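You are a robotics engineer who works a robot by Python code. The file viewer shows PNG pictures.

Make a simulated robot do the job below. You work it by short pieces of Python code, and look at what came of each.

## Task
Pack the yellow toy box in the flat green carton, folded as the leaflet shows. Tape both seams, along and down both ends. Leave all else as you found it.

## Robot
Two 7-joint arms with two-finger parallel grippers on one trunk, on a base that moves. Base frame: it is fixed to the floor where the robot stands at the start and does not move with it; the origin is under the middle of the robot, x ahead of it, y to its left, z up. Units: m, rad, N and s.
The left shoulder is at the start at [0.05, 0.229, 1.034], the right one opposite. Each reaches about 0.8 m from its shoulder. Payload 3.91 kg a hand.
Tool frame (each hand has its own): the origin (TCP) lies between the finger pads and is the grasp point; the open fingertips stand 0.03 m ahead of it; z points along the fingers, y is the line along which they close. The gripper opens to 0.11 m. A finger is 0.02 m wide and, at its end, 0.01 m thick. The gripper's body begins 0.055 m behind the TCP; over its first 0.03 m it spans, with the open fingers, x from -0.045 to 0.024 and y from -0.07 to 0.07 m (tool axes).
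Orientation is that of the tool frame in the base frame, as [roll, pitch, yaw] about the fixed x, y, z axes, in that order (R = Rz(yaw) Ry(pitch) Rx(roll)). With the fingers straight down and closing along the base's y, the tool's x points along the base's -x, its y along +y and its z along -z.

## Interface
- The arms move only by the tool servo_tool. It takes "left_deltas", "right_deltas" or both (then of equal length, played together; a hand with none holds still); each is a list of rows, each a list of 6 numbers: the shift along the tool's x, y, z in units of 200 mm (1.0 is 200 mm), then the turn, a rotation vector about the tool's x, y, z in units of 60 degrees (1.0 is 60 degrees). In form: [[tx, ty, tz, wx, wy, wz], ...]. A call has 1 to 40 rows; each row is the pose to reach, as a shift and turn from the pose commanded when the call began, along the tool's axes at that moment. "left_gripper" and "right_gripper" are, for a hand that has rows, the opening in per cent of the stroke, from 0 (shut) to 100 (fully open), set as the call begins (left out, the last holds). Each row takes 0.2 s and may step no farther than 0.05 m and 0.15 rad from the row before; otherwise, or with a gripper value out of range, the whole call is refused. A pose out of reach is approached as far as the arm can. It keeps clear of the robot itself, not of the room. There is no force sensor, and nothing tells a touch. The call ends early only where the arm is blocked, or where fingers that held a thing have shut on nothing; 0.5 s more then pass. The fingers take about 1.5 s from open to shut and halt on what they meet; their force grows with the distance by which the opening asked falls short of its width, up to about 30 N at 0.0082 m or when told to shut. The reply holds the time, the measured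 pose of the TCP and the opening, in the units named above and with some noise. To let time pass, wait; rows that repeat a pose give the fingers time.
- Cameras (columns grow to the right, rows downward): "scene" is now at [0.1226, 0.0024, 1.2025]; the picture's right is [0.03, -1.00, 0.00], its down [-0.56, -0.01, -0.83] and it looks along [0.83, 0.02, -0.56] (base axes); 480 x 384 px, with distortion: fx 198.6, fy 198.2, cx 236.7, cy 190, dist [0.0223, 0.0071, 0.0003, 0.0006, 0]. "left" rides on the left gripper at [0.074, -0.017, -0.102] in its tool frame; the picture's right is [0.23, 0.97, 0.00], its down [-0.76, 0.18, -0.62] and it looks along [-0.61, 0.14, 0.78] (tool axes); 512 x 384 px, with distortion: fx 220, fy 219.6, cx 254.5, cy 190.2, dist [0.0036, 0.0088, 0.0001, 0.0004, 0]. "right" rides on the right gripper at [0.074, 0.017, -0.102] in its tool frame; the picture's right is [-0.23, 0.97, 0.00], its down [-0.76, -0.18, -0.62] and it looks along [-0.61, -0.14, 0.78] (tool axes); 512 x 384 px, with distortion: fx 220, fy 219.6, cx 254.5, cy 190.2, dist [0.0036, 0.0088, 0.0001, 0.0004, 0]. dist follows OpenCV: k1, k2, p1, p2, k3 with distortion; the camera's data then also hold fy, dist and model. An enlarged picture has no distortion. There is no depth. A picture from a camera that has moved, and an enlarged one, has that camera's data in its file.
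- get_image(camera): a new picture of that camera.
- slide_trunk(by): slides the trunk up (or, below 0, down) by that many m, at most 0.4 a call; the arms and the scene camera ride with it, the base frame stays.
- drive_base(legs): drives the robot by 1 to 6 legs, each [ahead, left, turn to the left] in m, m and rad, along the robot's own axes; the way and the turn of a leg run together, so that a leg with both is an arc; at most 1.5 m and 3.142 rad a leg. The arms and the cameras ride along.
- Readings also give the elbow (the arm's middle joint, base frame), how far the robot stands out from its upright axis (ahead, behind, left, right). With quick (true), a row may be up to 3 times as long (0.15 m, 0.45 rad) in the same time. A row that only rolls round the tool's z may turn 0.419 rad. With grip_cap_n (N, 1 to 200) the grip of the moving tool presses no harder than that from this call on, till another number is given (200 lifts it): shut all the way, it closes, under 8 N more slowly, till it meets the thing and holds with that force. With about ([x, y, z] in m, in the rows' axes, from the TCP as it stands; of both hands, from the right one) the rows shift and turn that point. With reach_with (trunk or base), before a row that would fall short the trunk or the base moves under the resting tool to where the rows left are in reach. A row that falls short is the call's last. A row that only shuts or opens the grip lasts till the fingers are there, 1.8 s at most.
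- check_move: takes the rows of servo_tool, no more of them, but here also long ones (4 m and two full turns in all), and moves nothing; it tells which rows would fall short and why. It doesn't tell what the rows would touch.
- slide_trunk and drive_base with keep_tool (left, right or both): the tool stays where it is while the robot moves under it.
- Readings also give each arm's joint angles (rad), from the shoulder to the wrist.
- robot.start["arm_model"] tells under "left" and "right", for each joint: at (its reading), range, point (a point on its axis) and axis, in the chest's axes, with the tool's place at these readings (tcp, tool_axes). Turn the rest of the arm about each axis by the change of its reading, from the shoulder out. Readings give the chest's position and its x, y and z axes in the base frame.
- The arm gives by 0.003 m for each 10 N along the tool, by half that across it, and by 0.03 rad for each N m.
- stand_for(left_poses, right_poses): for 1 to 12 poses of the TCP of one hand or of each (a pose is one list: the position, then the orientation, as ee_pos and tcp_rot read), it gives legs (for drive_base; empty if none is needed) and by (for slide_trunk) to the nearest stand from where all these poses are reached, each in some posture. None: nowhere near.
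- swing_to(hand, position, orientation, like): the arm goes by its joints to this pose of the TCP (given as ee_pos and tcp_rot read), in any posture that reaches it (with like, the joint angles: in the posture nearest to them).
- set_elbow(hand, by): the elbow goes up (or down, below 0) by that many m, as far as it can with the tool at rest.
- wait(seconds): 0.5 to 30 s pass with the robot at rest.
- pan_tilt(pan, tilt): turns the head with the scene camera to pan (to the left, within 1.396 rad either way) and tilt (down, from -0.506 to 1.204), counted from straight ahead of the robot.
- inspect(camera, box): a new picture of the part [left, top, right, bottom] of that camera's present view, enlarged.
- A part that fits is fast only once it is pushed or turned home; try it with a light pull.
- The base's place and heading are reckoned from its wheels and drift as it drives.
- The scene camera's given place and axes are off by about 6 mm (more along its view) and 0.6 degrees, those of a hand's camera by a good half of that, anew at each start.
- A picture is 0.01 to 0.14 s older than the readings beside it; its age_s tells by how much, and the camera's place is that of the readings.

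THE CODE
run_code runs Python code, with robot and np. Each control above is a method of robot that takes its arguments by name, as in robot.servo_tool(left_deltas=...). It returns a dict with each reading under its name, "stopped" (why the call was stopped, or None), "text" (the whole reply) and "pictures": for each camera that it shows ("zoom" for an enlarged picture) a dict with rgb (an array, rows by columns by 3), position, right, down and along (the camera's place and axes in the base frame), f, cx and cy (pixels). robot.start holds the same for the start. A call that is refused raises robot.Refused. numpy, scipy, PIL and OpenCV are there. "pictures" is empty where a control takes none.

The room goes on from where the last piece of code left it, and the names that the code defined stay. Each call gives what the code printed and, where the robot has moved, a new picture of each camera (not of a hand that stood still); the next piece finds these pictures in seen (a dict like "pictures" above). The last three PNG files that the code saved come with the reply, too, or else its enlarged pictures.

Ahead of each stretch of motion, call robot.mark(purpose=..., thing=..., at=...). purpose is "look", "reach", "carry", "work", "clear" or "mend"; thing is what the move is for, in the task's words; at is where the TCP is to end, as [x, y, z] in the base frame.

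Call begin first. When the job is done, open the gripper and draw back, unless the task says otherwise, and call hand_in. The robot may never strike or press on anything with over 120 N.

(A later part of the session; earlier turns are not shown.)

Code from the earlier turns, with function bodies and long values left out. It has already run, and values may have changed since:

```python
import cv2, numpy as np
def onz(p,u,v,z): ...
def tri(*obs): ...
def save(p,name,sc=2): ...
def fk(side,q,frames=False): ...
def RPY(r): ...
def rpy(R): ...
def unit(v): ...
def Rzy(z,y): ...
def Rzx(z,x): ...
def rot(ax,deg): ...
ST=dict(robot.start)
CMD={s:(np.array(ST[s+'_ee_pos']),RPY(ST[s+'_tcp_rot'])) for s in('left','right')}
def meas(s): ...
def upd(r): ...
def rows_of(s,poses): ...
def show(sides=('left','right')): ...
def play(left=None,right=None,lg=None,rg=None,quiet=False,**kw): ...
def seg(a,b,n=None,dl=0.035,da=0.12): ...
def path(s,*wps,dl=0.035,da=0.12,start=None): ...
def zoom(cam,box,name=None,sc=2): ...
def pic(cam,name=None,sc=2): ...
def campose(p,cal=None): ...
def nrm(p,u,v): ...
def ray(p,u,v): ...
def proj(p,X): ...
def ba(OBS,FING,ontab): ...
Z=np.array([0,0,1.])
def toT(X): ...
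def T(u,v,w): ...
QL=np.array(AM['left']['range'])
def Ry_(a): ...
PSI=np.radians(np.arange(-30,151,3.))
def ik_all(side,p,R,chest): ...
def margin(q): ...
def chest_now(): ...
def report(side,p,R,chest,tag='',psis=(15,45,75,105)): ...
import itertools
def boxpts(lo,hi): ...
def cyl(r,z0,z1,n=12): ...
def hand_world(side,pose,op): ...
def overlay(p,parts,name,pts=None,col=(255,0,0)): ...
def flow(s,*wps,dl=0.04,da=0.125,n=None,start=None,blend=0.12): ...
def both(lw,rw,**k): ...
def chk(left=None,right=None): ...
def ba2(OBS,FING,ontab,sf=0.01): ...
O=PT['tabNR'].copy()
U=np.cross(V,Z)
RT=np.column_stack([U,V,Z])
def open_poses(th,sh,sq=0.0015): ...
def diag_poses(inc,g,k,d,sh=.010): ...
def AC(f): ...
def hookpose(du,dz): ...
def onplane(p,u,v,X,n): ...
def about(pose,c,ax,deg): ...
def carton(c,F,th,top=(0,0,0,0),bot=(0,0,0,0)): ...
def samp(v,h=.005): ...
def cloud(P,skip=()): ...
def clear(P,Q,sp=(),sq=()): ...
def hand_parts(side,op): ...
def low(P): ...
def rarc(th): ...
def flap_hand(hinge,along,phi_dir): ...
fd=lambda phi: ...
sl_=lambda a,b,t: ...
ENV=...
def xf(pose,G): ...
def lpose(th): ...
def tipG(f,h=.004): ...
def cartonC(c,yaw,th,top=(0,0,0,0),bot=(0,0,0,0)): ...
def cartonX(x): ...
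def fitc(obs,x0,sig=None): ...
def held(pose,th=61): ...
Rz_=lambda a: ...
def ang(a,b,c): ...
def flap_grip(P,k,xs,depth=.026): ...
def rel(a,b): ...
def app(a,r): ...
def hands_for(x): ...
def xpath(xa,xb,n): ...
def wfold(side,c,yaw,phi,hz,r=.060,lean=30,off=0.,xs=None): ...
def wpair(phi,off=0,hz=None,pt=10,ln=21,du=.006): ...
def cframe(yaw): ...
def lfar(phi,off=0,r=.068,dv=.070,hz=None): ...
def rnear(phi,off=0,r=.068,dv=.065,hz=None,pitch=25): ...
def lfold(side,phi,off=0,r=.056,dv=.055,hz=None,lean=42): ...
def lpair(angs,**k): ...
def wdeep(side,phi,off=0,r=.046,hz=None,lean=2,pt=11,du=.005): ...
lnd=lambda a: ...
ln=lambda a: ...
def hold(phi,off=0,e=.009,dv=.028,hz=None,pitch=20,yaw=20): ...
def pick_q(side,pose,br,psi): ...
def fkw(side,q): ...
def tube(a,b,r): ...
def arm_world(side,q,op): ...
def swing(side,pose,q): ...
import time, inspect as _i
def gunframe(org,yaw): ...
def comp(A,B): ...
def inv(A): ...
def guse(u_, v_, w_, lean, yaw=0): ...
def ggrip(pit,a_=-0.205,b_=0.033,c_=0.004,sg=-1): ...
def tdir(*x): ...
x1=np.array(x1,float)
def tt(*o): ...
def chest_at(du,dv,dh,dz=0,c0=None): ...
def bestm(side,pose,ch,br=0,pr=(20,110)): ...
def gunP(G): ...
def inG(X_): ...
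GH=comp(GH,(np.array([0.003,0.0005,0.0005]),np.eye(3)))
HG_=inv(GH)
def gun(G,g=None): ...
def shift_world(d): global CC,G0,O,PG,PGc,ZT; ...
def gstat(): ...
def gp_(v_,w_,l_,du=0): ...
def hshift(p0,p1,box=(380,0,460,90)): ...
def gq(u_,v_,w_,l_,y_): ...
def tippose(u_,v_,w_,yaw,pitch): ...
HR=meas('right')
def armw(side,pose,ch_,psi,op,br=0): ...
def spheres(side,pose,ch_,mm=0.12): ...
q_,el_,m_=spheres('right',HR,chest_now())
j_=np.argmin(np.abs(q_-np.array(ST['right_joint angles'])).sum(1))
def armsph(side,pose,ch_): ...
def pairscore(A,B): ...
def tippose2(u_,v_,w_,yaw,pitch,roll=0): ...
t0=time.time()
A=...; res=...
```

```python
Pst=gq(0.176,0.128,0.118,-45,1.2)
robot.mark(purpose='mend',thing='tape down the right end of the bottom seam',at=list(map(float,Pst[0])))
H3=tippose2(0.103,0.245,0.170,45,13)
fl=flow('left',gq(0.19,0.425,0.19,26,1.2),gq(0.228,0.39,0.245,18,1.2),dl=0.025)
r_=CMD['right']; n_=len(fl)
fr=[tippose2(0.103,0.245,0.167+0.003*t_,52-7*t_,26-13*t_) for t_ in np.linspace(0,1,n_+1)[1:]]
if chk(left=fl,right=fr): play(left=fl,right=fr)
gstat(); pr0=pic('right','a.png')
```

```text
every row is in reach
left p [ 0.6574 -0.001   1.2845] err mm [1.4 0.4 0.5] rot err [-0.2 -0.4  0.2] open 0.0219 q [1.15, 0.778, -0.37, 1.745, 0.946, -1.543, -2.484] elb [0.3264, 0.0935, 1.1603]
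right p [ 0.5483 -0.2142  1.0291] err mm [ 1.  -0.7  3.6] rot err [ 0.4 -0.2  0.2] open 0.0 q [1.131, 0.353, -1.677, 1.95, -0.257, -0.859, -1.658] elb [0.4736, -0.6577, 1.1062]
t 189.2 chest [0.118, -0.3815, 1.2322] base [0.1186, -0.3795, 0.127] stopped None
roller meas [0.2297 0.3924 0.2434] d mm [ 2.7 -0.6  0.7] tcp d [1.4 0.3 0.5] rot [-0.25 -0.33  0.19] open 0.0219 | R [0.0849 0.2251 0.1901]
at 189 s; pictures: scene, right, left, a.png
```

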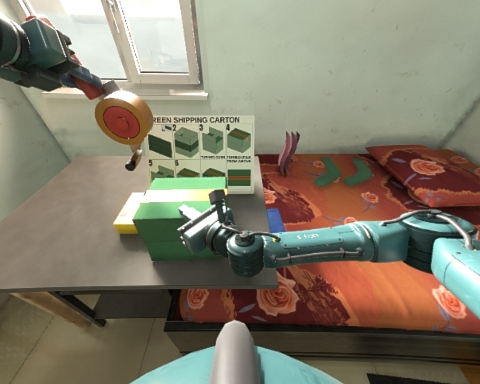

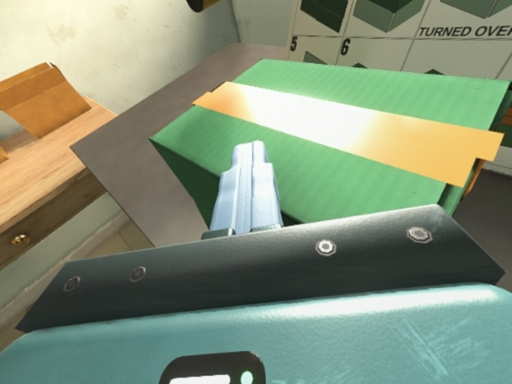

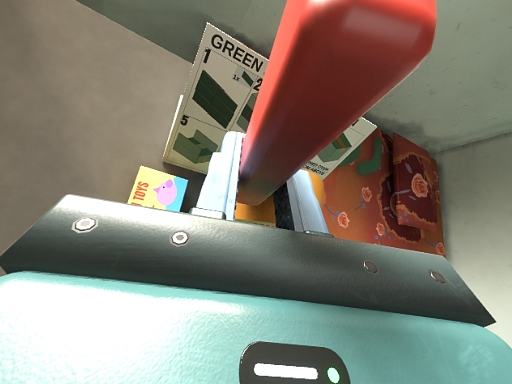

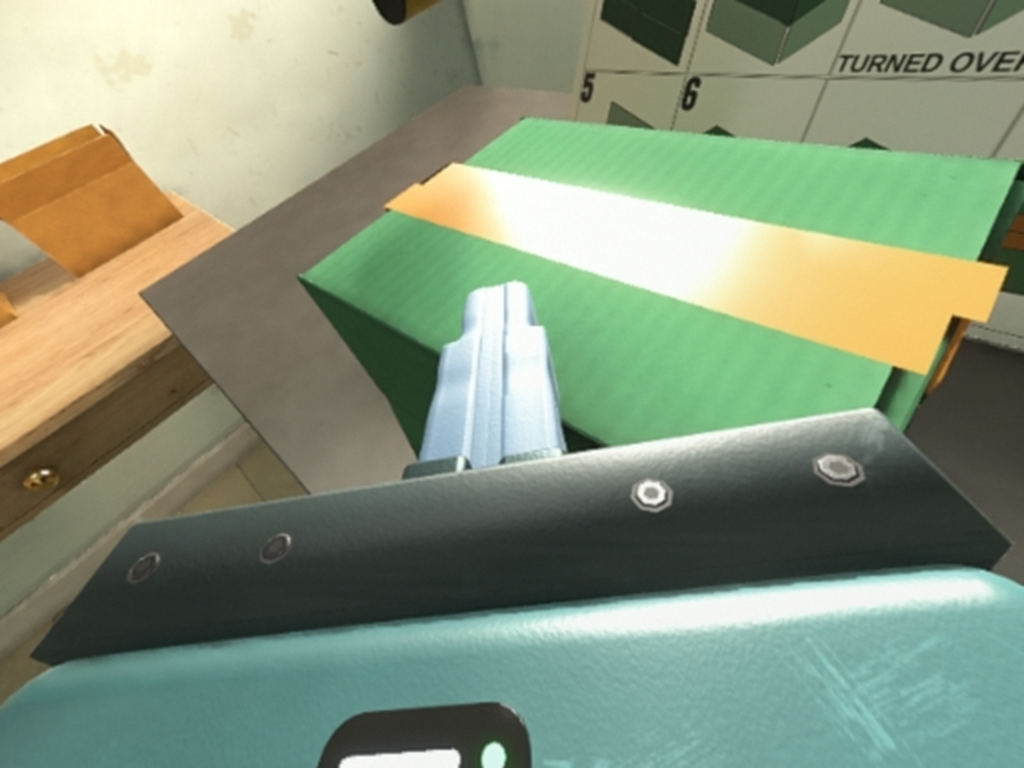

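```python
mL=meas('left'); mR=meas('right'); oL_=comp(inv(mL),CMD['left'])
r=robot.drive_base(legs=[[-0.05,-0.15,0]],keep_tool='right'); upd(r); print(r['stopped'])
CMD['left']=comp(meas('left'),oL_)
show(); print(np.round((meas('right')[0]-mR[0])*1000,1))
pr=pic('right','b.png'); zs=zoom('scene',[40,110,260,290],'c.png')
def psi_now(side):
    q_=ik_all(side,*meas(side),chest_now())[0]; d=np.abs(q_-np.array(ST[side+'_joint angles'])).sum(2); b,j=np.unravel_index(np.nanargmin(d),d.shape); return int(b),round(float(np.degrees(PSI[j])))
print(psi_now('left'),psi_now('right'))
```

```text
None
left p [ 0.6274 -0.1563  1.2846] err mm [1.4 0.4 0.5] rot err [-0.2 -0.4  0.2] open 0.0219 q [1.15, 0.778, -0.368, 1.745, 0.946, -1.543, -2.484] elb [0.2963, -0.0628, 1.1567]
right p [ 0.5517 -0.2133  1.0296] err mm [4.4 0.2 4.1] rot err [ 0.3 -0.1  0.2] open 0.0 q [1.157, -0.147, -1.641, 1.326, -0.176, -0.726, -1.667] elb [0.4362, -0.6563, 1.1069]
t 193.0 chest [0.0893, -0.5353, 1.2322] base [0.0881, -0.5339, 0.124] stopped None
[3.4 0.9 0.5]
(0, 45) (0, 96)
at 193 s; pictures: scene, left, b.png, c.png
```

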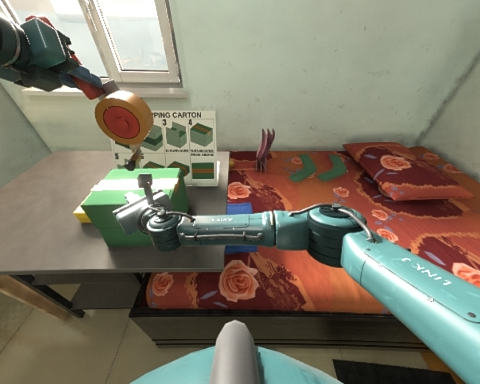

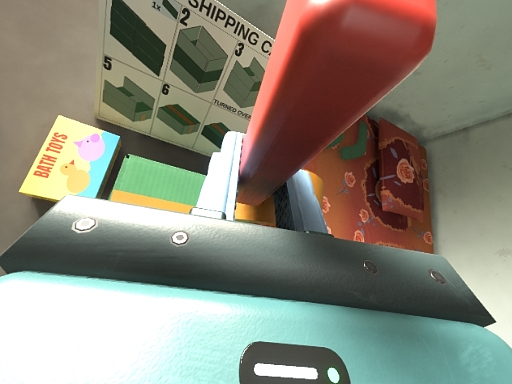

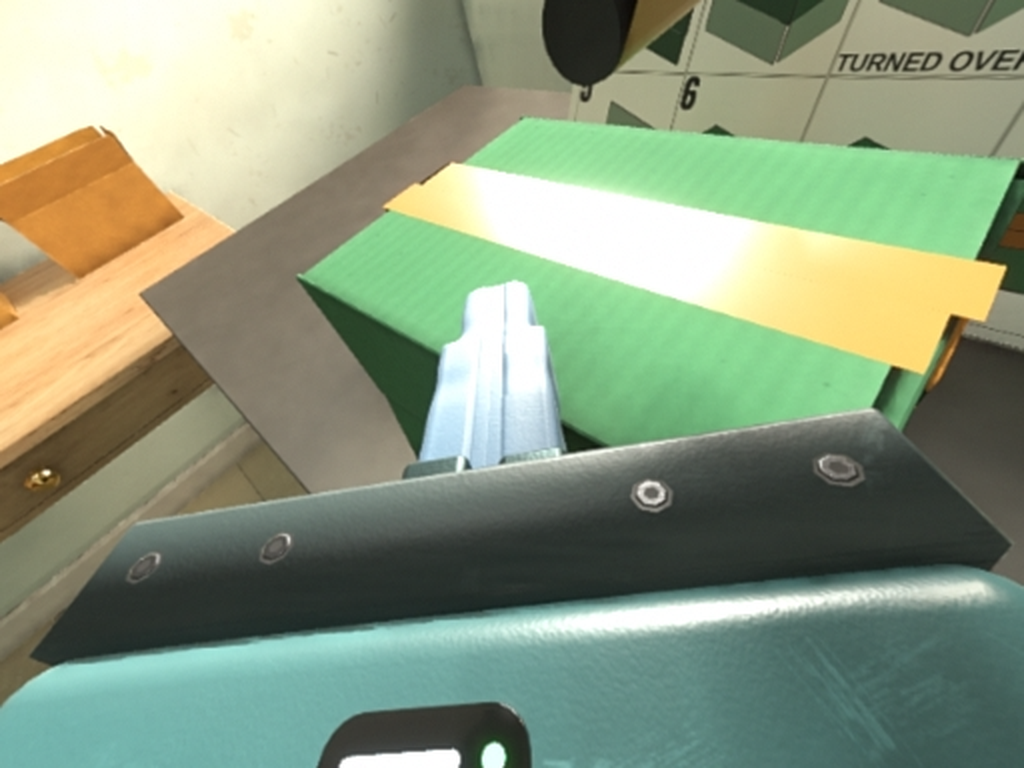

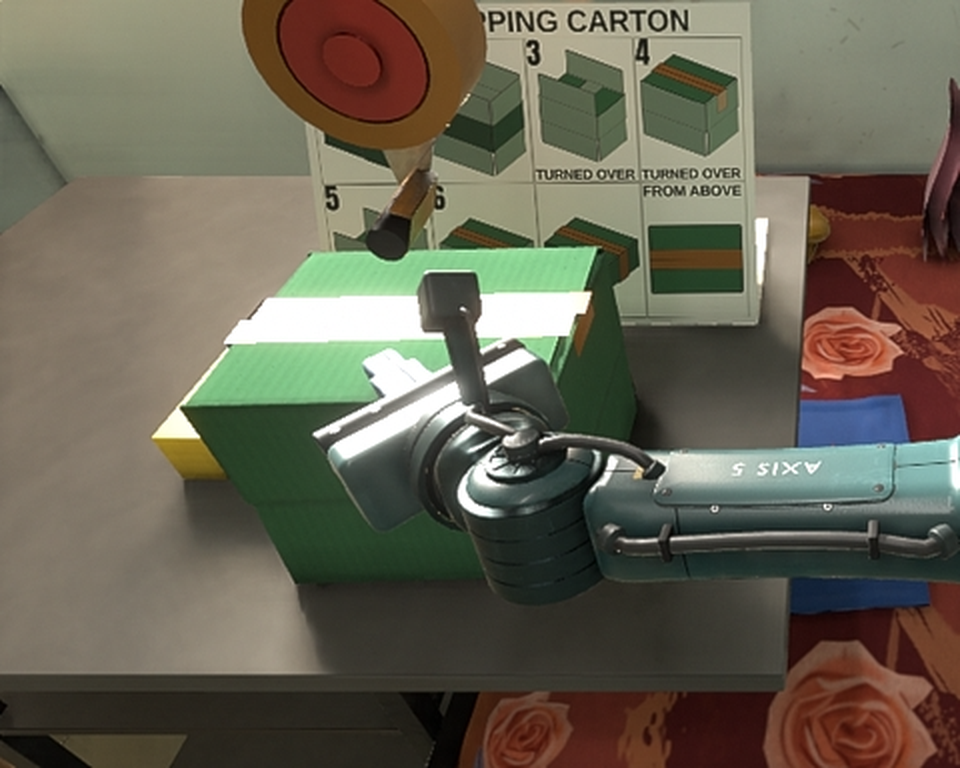

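```python
shift_world(np.array([0.003,0.001,0.0003]))
za=zoom('scene',[140,155,210,215],'a.png')
ch=chest_now(); HR=meas('right')
q_,el_,m_=spheres('right',HR,ch)
for p_ in (96,75,60,50): j_=int((p_+30)/3); print(p_,np.round(toT(el_[j_]),3),np.round(q_[j_],2),round(m_[j_],2))
Psw=gq(0.178,0.075,0.215,-32,1.2); qsw=pick_q('left',Psw,0,120); q0=np.array(ST['left_joint angles']); print(np.round(qsw,2))
RA=armw('right',HR,ch,62,0)[0]
for t_ in np.linspace(0,1,8):
    q_=q0+(qsw-q0)*t_; P_=fkw('left',q_); Gn=comp(P_[:2],GH)
    print(np.round(toT(Gn[0]),3),clear(gunP(Gn),{**RA,**ENV}),clear(arm_world('left',q_,.022),RA))
```

```text
96 [-0.083 -0.202  0.272] [ 1.17 -0.15 -1.65  1.32 -0.17 -0.72 -1.66] 0.26
75 [-0.114 -0.199  0.218] [ 0.94 -0.16 -1.39  1.32 -0.19 -0.67 -2.01] 0.24
60 [-0.143 -0.187  0.187] [ 0.79 -0.2  -1.2   1.32 -0.19 -0.64 -2.27] 0.2
50 [-0.17  -0.173  0.167] [ 0.67 -0.26 -1.06  1.32 -0.18 -0.62 -2.49] 0.15
[ 2.07 -0.07 -1.97  1.38  1.12 -1.49 -1.95]
Traceback (most recent call last):
  File "code131", line 9, in <module>
    q_=q0+(qsw-q0)*t_; P_=fkw('left',q_); Gn=comp(P_[:2],GH)
                                             ~~~~^^^^^^^^^^^
  File "code88", line 7, in comp
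    def comp(A,B): return (A[0]+A[1]@B[0],A[1]@B[1])
                           ~~~~^~~~~~~~~~
ValueError: setting an array element with a sequence. The requested array has an inhomogeneous shape after 2 dimensions. The detected shape was (2, 3) + inhomogeneous part.
at 193 s; pictures: a.png
```

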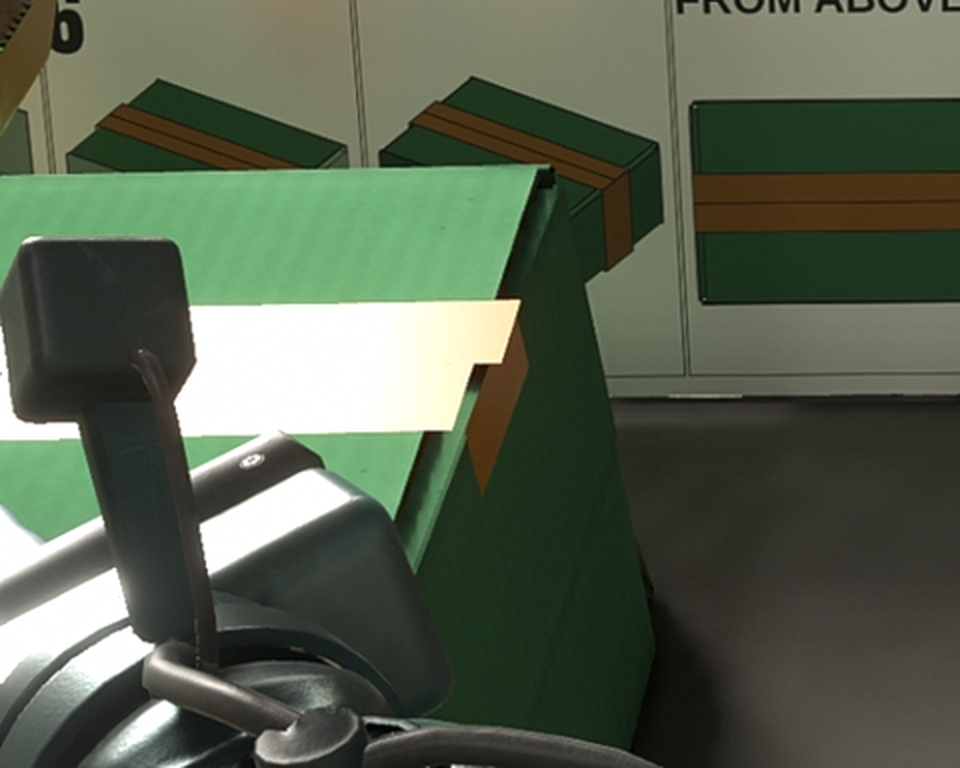

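```python
for t_ in np.linspace(0,1,8):
    q_=q0+(qsw-q0)*t_; P_=fkw('left',q_)[0]; Gn=comp(P_,GH)
    print(np.round(toT(Gn[0]),3),clear(gunP(Gn),{**RA,**ENV}),clear(arm_world('left',q_,.022),RA))
for nm_,o_ in dict(tapeFar=[(za,521,299),(pr,1006,265)],tapeMidF=[(za,502,363),(pr,988,319)],tapeMidN=[(za,474,364),(pr,951,316)],tapeNear=[(za,452,431),(pr,923,372)]).items():
    X_,e_=tt(*o_); print(nm_,np.round(toT(X_),4),e_)
for nm_,u_,v_,uu_ in [('farbot',529,367,.199),('neartop',467,432,.151),('nearbot',483,495,.151)]:
    print(nm_,np.round(toT(onplane(za,u_,v_,T(uu_,0,0),U)),4))
```

```text
[0.178 0.241 0.244] 54 roller/f+tip >60
[0.175 0.155 0.229] 57 roller/rail >60
[0.162 0.087 0.214] >60 >60
[0.147 0.041 0.199] >60 >60
[0.137 0.02  0.185] >60 >60
[0.138 0.021 0.177] >60 >60
[0.152 0.043 0.184] >60 >60
[0.177 0.078 0.213] >60 >60
tapeFar [0.1998 0.1377 0.1706] ([0.0018, 0.0018],)
tapeMidF [0.1756 0.1365 0.1709] ([0.0021, 0.0021],)
tapeMidN [0.1754 0.1431 0.17  ] ([0.0015, 0.0015],)
tapeNear [0.1537 0.143  0.1684] ([0.0018, 0.0018],)
farbot [0.199  0.1396 0.1478]
neartop [0.151  0.1394 0.1681]
nearbot [0.151  0.1396 0.1488]
at 193 s; pictures: none, as the robot has not moved
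```

```python
x1[:7]=[168,254,126,0,0,3.6,87.6]; CB={'c_'+k:v for k,v in cartonX(x1).items()}
Psw=gq(0.174,0.07,0.175,-32,1.2); qsw=pick_q('left',Psw,0,117)
for t_ in np.linspace(0,1,10):
    q_=q0+(qsw-q0)*t_; P_=fkw('left',q_)[0]; Gn=comp(P_,GH)
    print(np.round(toT(Gn[0]),3),clear(gunP(Gn),{**RA,**ENV,**CB}),clear(arm_world('left',q_,.022),RA))
r=robot.set_elbow(hand='right',by=-0.08); upd(r); print(r['stopped'],psi_now('right')); gstat()
m_=meas('right'); CMD['right']=(m_[0]-0.002*Z,m_[1]); r_=CMD['right']
play(right=seg(r_,(r_[0]-0.005*Z,r_[1]),2)); gstat()
```

```text
[0.178 0.241 0.244] 54 roller/f+tip >60
[0.176 0.177 0.226] 37 roller/c_t2 >60
[0.168 0.122 0.209] 28 roller/c_t2 >60
[0.157 0.078 0.193] 53 roller/c_w1 >60
[0.145 0.047 0.177] >60 >60
[0.137 0.03  0.163] >60 >60
[0.134 0.025 0.153] >60 >60
[0.14  0.033 0.148] >60 >60
[0.153 0.049 0.154] >60 >60
[0.173 0.073 0.173] 56 roller/c_w1 >60
None (0, 63)
roller meas [0.1787 0.2409 0.2433] d mm [ 3.  -0.7  0.8] tcp d [1.7 0.1 0.6] rot [-0.25 -0.33  0.19] open 0.0219 | R [0.0851 0.2252 0.1905]
right p [ 0.5512 -0.2131  1.0293] err mm [-0.3  0.   6.5] rot err [ 0.4 -0.5 -0.2] open 0.0 q [0.792, -0.195, -1.225, 1.323, -0.22, -0.641, -2.227] elb [0.3755, -0.6523, 1.0257]
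t 194.8 chest [0.0892, -0.5357, 1.2327] base [0.0881, -0.534, 0.124] stopped None
roller meas [0.1783 0.2405 0.2434] d mm [ 2.5 -1.1  0.9] tcp d [ 1.3 -0.2  0.7] rot [-0.25 -0.33  0.19] open 0.0219 | R [0.0848 0.2252 0.19  ]
at 195 s; pictures: scene
```

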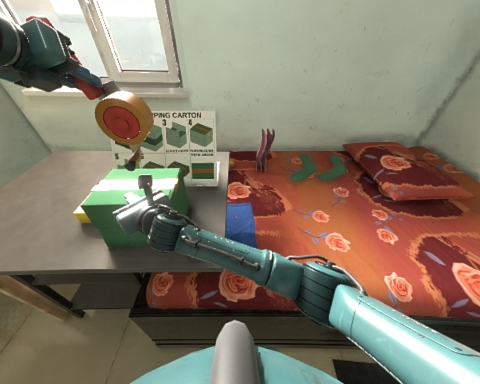

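```python
Psw=gq(0.174,0.07,0.19,-32,1.2); qsw=pick_q('left',Psw,0,117)
swing('left',Psw,qsw); gstat(); print(psi_now('left'))
fl=flow('left',gq(0.174,0.085,0.14,-42,1.2),gq(0.174,0.117,0.118,-48,1.2),dl=0.025); chk(left=fl)
```

```text
left p [ 0.6675 -0.4896  1.1804] err mm [ 1.1 -0.7 -0.2] rot err [-0.2 -0.3  0.1] open 0.0219 q [1.955, -0.054, -1.899, 1.4, 0.99, -1.564, -1.932] elb [0.4025, -0.3024, 1.341]
t 197.9 chest [0.0892, -0.5363, 1.2329] base [0.0881, -0.534, 0.124] stopped None
roller meas [0.1745 0.0716 0.187 ] d mm [ 1.5 -1.4 -0.7] tcp d [ 1.  -0.8 -0.2] rot [-0.23 -0.24  0.07] open 0.0219 | R [0.0848 0.225  0.1899]
(0, 114)
every row is in reach
at 198 s; pictures: scene, left
```

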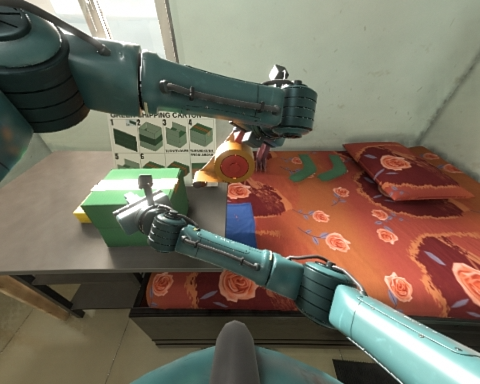

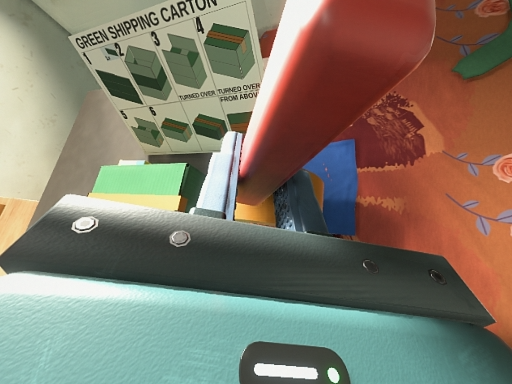

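```python
fl=flow('left',gq(0.174,0.088,0.14,-42,1.2),gq(0.174,0.118,0.119,-48,1.2),dl=0.022)+[gq(0.174,v_,0.119,-48,1.2) for v_ in (0.124,0.128,0.132)]
play(left=fl); gstat(); print(psi_now('left'))
za=zoom('scene',[155,160,235,225],'a.png')
```

```text
left p [ 0.6638 -0.4646  1.0653] err mm [-0.5 -0.5 -1.1] rot err [-0.7 -0.1 -0.3] open 0.0219 q [1.785, -0.145, -2.145, 1.37, 0.869, -1.588, -1.909] elb [0.4149, -0.3239, 1.288]
t 200.4 chest [0.0893, -0.5366, 1.2327] base [0.0881, -0.534, 0.124] stopped None
roller meas [0.1734 0.1332 0.1135] d mm [ 0.4 -1.8 -3.2] tcp d [-0.5 -0.4 -1.1] rot [-0.68  0.01 -0.31] open 0.0219 | R [0.0848 0.2247 0.1899]
(0, 135)
at 200 s; pictures: scene, left, a.png
```

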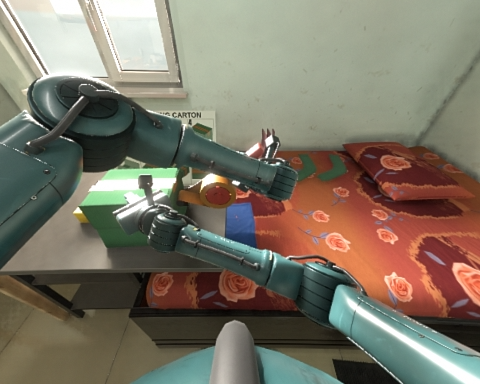

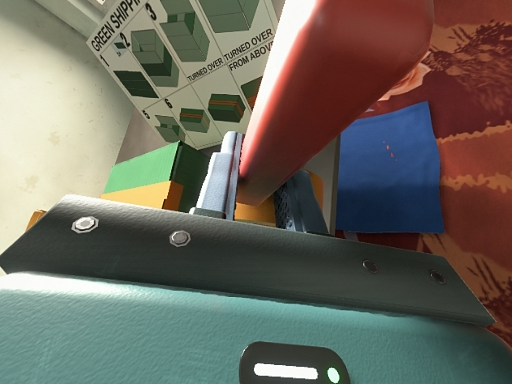

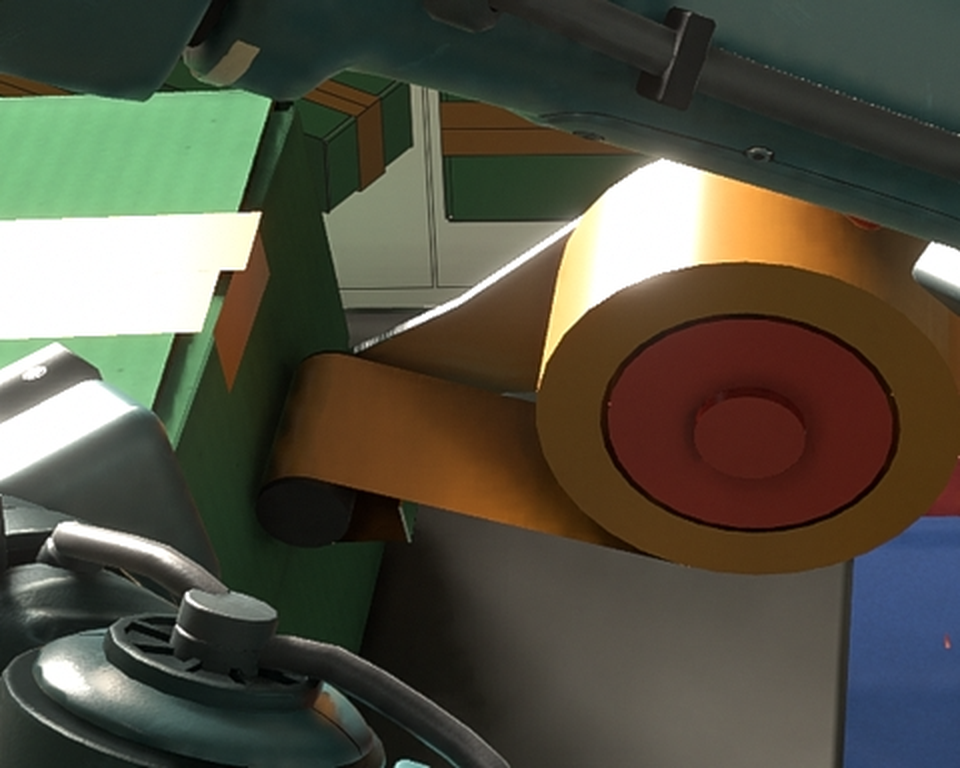

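```python
Gn=comp(meas('left'),GH); print('roller',np.round(toT(onplane(za,304,513,Gn[0]+.026*Gn[1][:,2],Gn[1][:,2])),4), np.round(toT(Gn[0]+.026*Gn[1][:,2]),4))
play(left=[gq(0.174,0.134,0.120,-48,1.2),gq(0.174,0.1355,0.123,-48,1.2),gq(0.174,0.1355,0.128,-48,1.2)],quiet=True); gstat()
za=zoom('scene',[155,160,235,225],'a.png')
```

```text
roller [0.1474 0.1311 0.1114] [0.1474 0.1328 0.1136]
roller meas [0.1718 0.1375 0.1248] d mm [-1.2 -1.  -0.9] tcp d [-1.2  0.3  1.2] rot [-0.68  0.01 -0.02] open 0.0219 | R [0.0848 0.2248 0.1899]
at 201 s; pictures: scene, left, a.png
```

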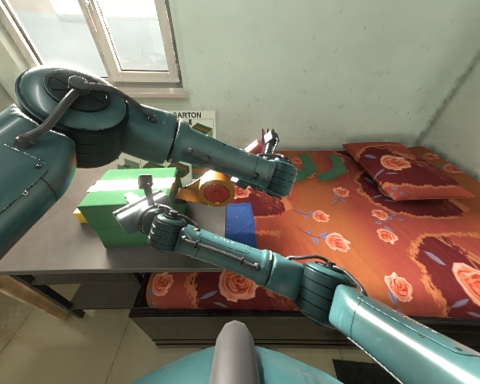

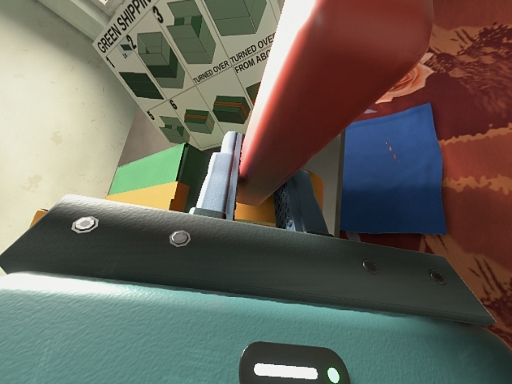

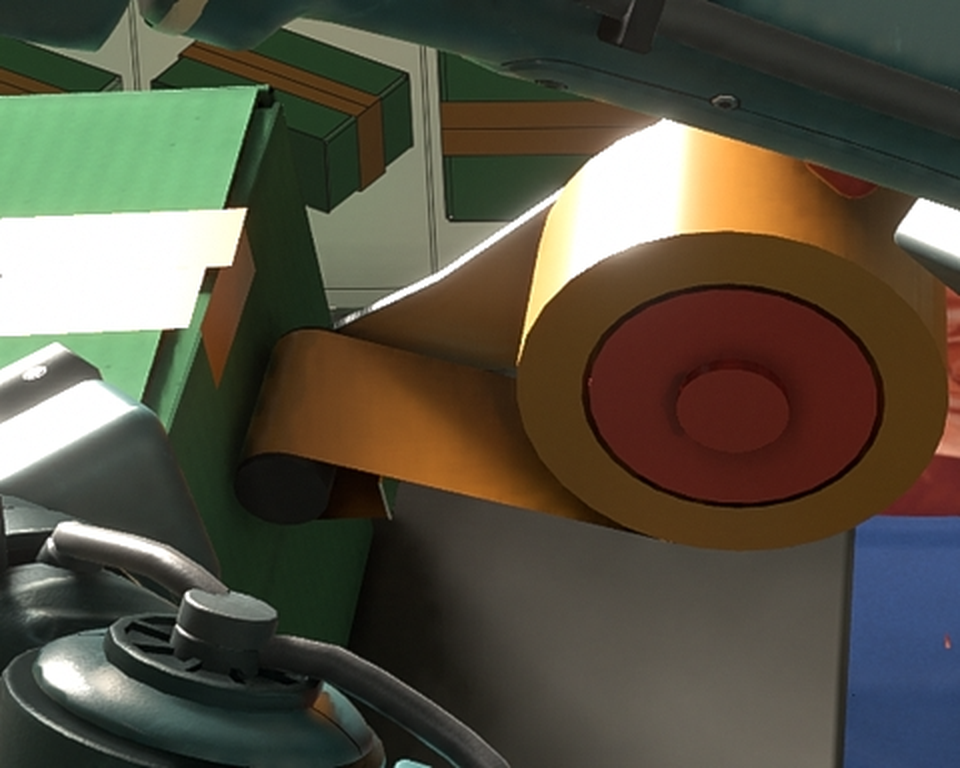

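```python
r_=CMD['right']; play(right=seg(r_,(r_[0]-0.006*Z,r_[1]),2)); gstat()
play(left=[gq(0.174,0.138,0.127,-48,2),gq(0.174,0.1405,0.126,-48,2.5)],quiet=True); gstat()
za=zoom('scene',[155,160,235,225],'a.png'); zs=zoom('scene',[60,150,220,280],'c.png')
```

```text
right p [ 0.5487 -0.2138  1.0281] err mm [-2.8 -0.7 11.3] rot err [ 1.  -0.9  0.2] open 0.0 q [0.784, -0.197, -1.222, 1.318, -0.244, -0.623, -2.217] elb [0.3742, -0.6513, 1.0251]
t 202.1 chest [0.0895, -0.5374, 1.2322] base [0.0881, -0.534, 0.124] stopped None
roller meas [0.1719 0.1375 0.1256] d mm [-1.1 -1.  -0.1] tcp d [-1.6  0.1  1.6] rot [-0.58 -0.17 -0.07] open 0.0219 | R [0.0822 0.2248 0.1888]
roller meas [0.1731 0.1392 0.1226] d mm [ 0.1 -4.3 -1.1] tcp d [-1.4 -2.9  1.1] rot [-0.73 -0.27 -0.31] open 0.0219 | R [0.0821 0.2249 0.1886]
at 203 s; pictures: scene, left, a.png, c.png
```

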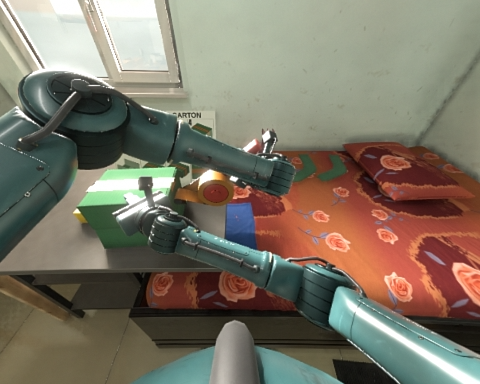

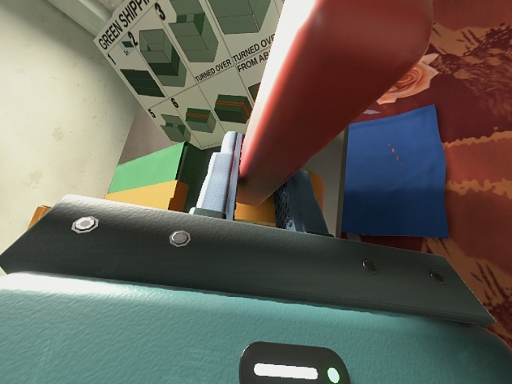

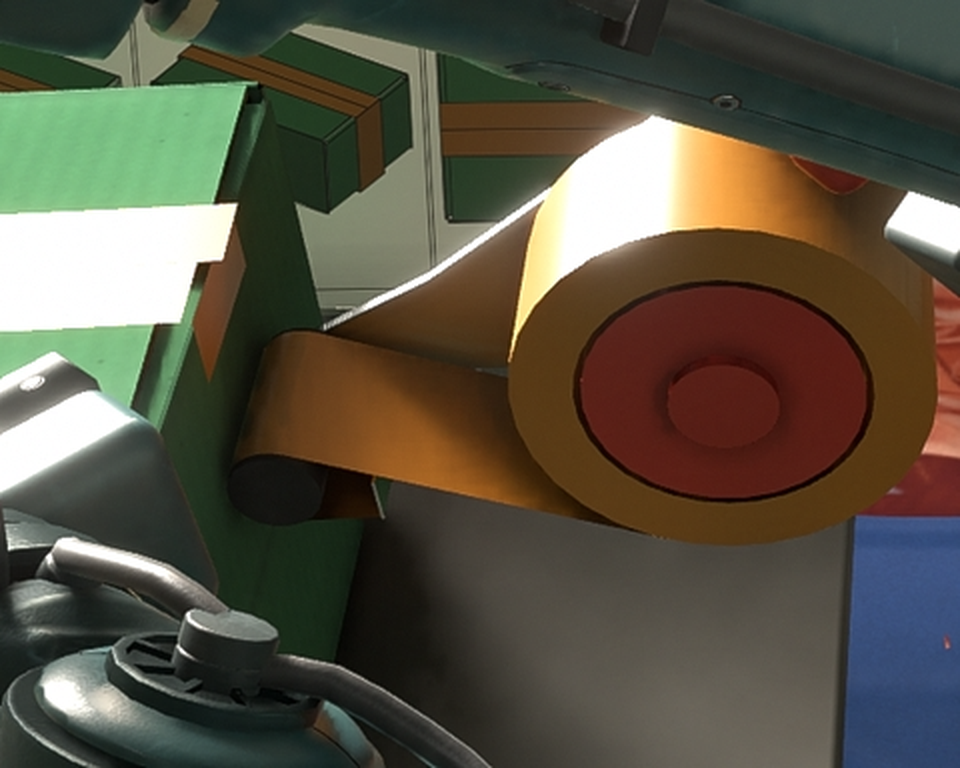

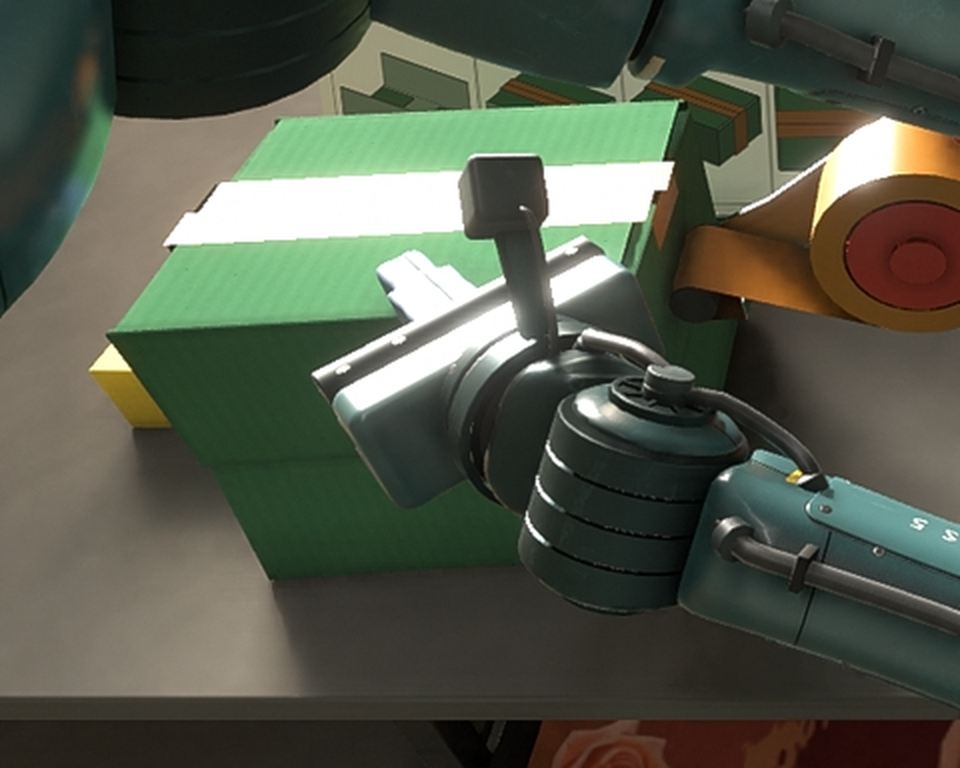

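```python
play(left=[gq(0.176,0.1415,0.130,-49,3),gq(0.177,0.142,0.135,-50,3.5)],quiet=True); gstat()
za=zoom('scene',[155,160,235,225],'a.png'); pr=pic('right','b.png')
```

```text
roller meas [0.1762 0.1411 0.1288] d mm [ 0.2 -3.9 -3.9] tcp d [ 0.3 -2.  -0.7] rot [-1.04  0.08 -0.03] open 0.0219 | R [0.0821 0.2249 0.1884]
at 204 s; pictures: scene, left, a.png, b.png
```

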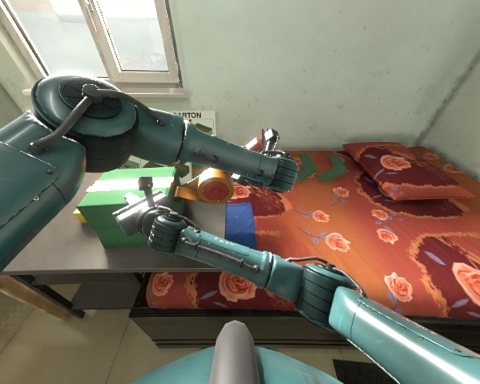

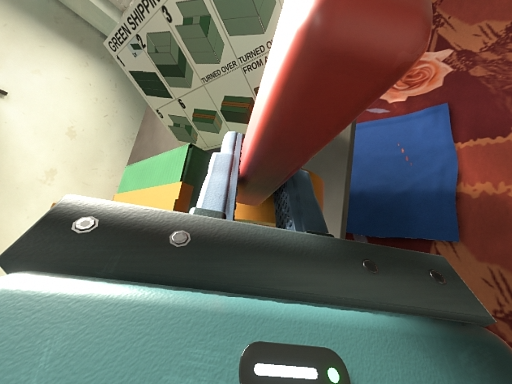

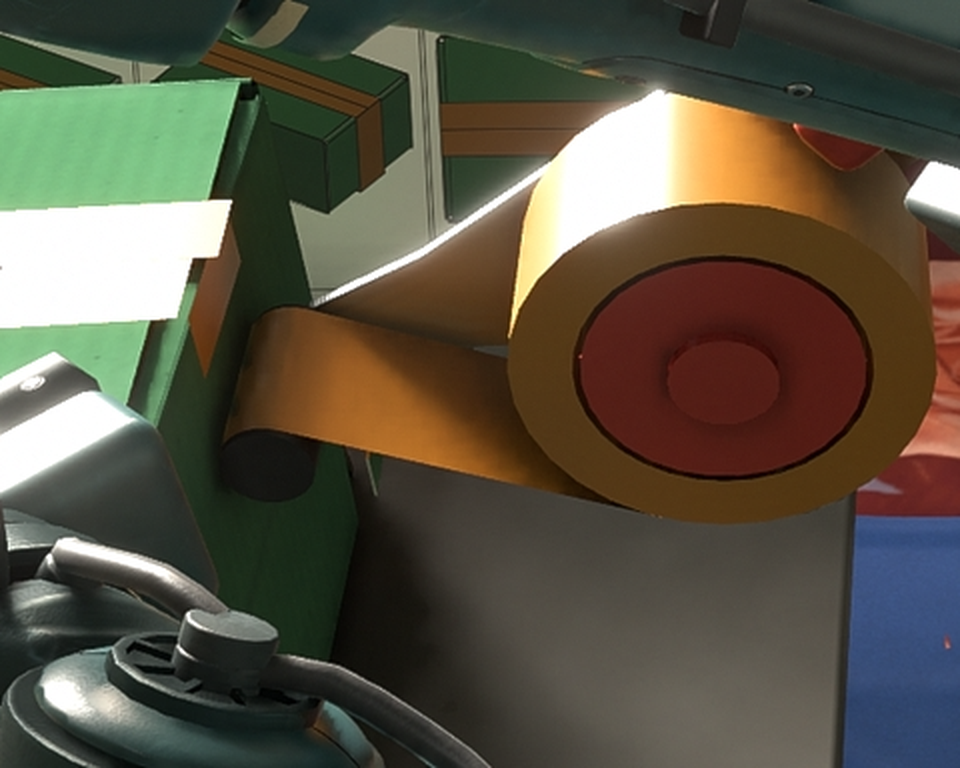

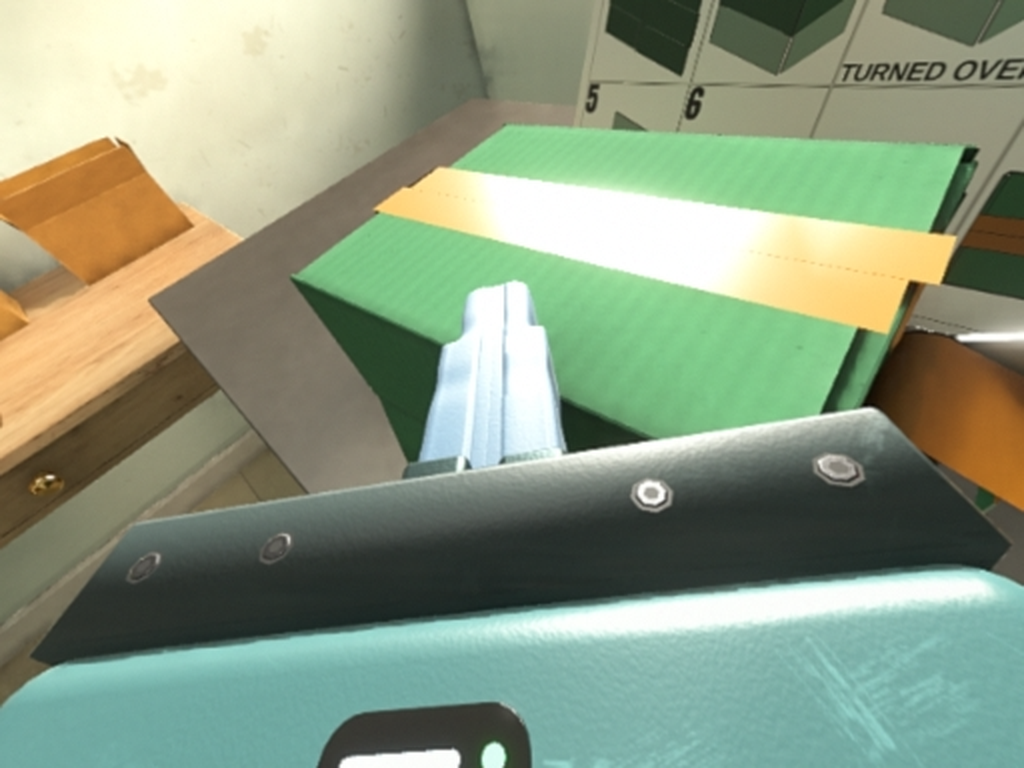

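```python
play(left=[gq(0.1775,0.142,w_,-50,4) for w_ in (0.140,0.147,0.154,0.161,0.166)],quiet=True); gstat()
za=zoom('scene',[150,155,230,220],'a.png'); pr=pic('right','b.png')
```

```text
roller meas [0.1768 0.1428 0.1626] d mm [ 0.3 -2.2 -1.1] tcp d [-0.2 -1.2  0.7] rot [-0.56  0.03 -0.18] open 0.0219 | R [0.0821 0.2249 0.1883]
at 205 s; pictures: scene, left, a.png, b.png
```

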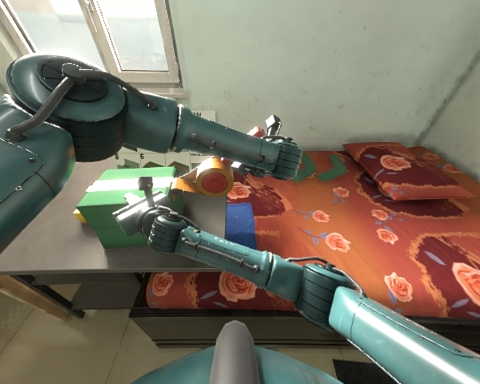

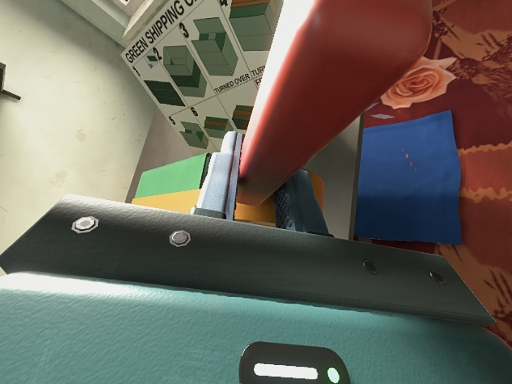

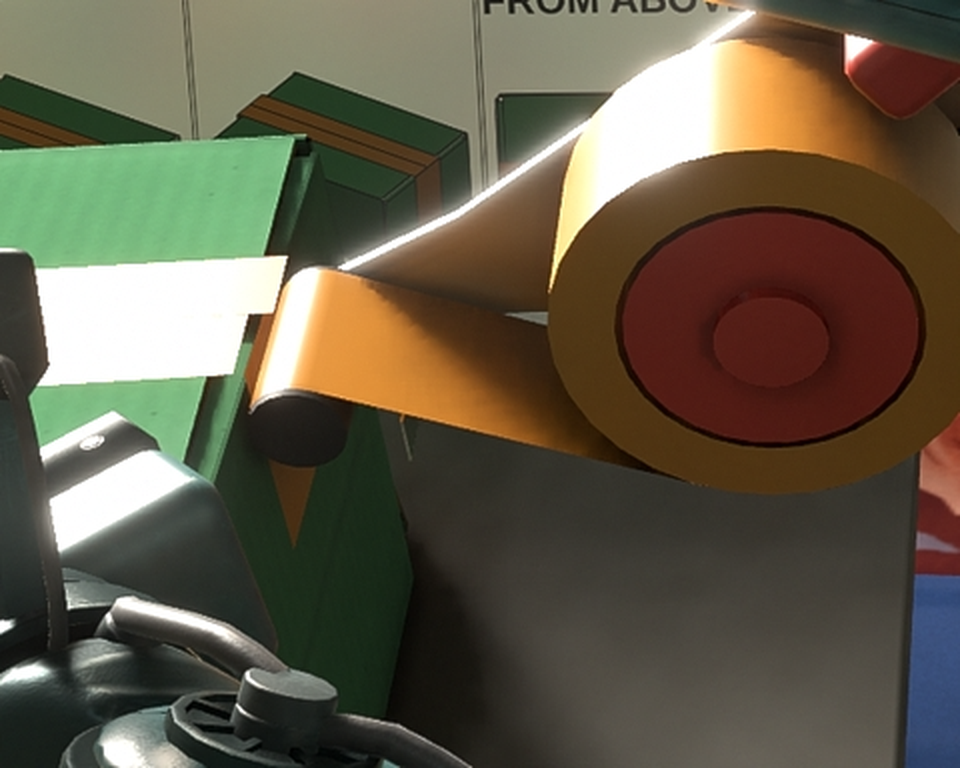

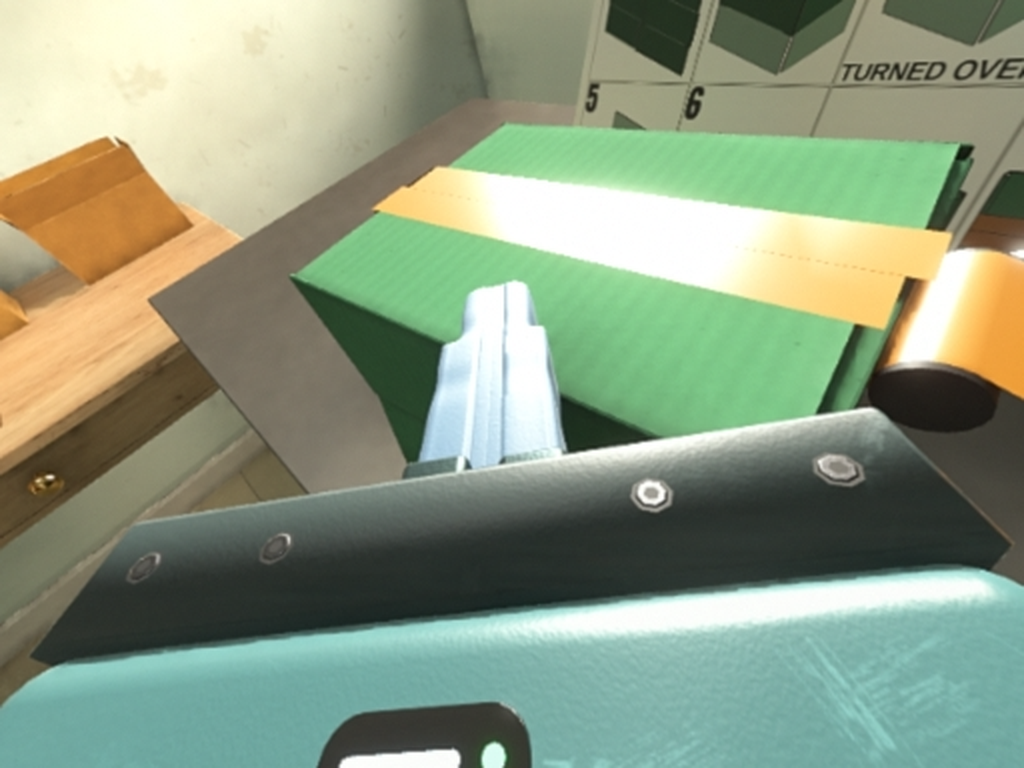

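```python
print(np.round(toT(onplane(za,293,548,T(0.156,0,0),U)),4),np.round(toT(onplane(za,243,377,T(0.156,0,0),U)),4),np.round(toT(onz(pr,905,278,O[2]+.175)),4),np.round(toT(onz(pr,403,187,O[2]+.175)),4))
pts_=[(0.178,0.142,0.174,-44,4.5),(0.179,0.1435,0.182,-38,5),(0.180,0.148,0.189,-32,5.5),(0.181,0.156,0.1925,-26,6),(0.181,0.165,0.191,-21,6.5),(0.180,0.175,0.188,-18,7),(0.179,0.186,0.187,-18,7),(0.178,0.195,0.187,-20,7)]
fl=[gq(*a_) for a_ in pts_]
if chk(left=fl): play(left=fl,quiet=True); gstat()
za=zoom('scene',[135,150,215,215],'a.png')
fl=[gq(0.178,0.196,0.187,l_,7) for l_ in (-26,-33,-39)]
play(left=fl,quiet=True); gstat(); zb=zoom('scene',[135,150,215,215],'b.png'); pr=pic('right','c.png')
```

```text
[0.156  0.1513 0.1116] [0.156  0.1515 0.1708] [0.1814 0.1565 0.175 ] [0.1617 0.3832 0.175 ]
every row is in reach
roller meas [0.1759 0.1978 0.1845] d mm [-1.1 -0.2 -0.2] tcp d [-2.   0.2  0. ] rot [-0.15 -0.18 -0.2 ] open 0.0219 | R [0.082  0.2254 0.1883]
roller meas [0.1776 0.1993 0.1847] d mm [ 0.6  0.3 -0. ] tcp d [ 0.6 -1.  -1.5] rot [ 0.57 -0.22  0.18] open 0.0219 | R [0.0819 0.2253 0.1883]
at 209 s; pictures: scene, left, a.png, b.png, c.png
```

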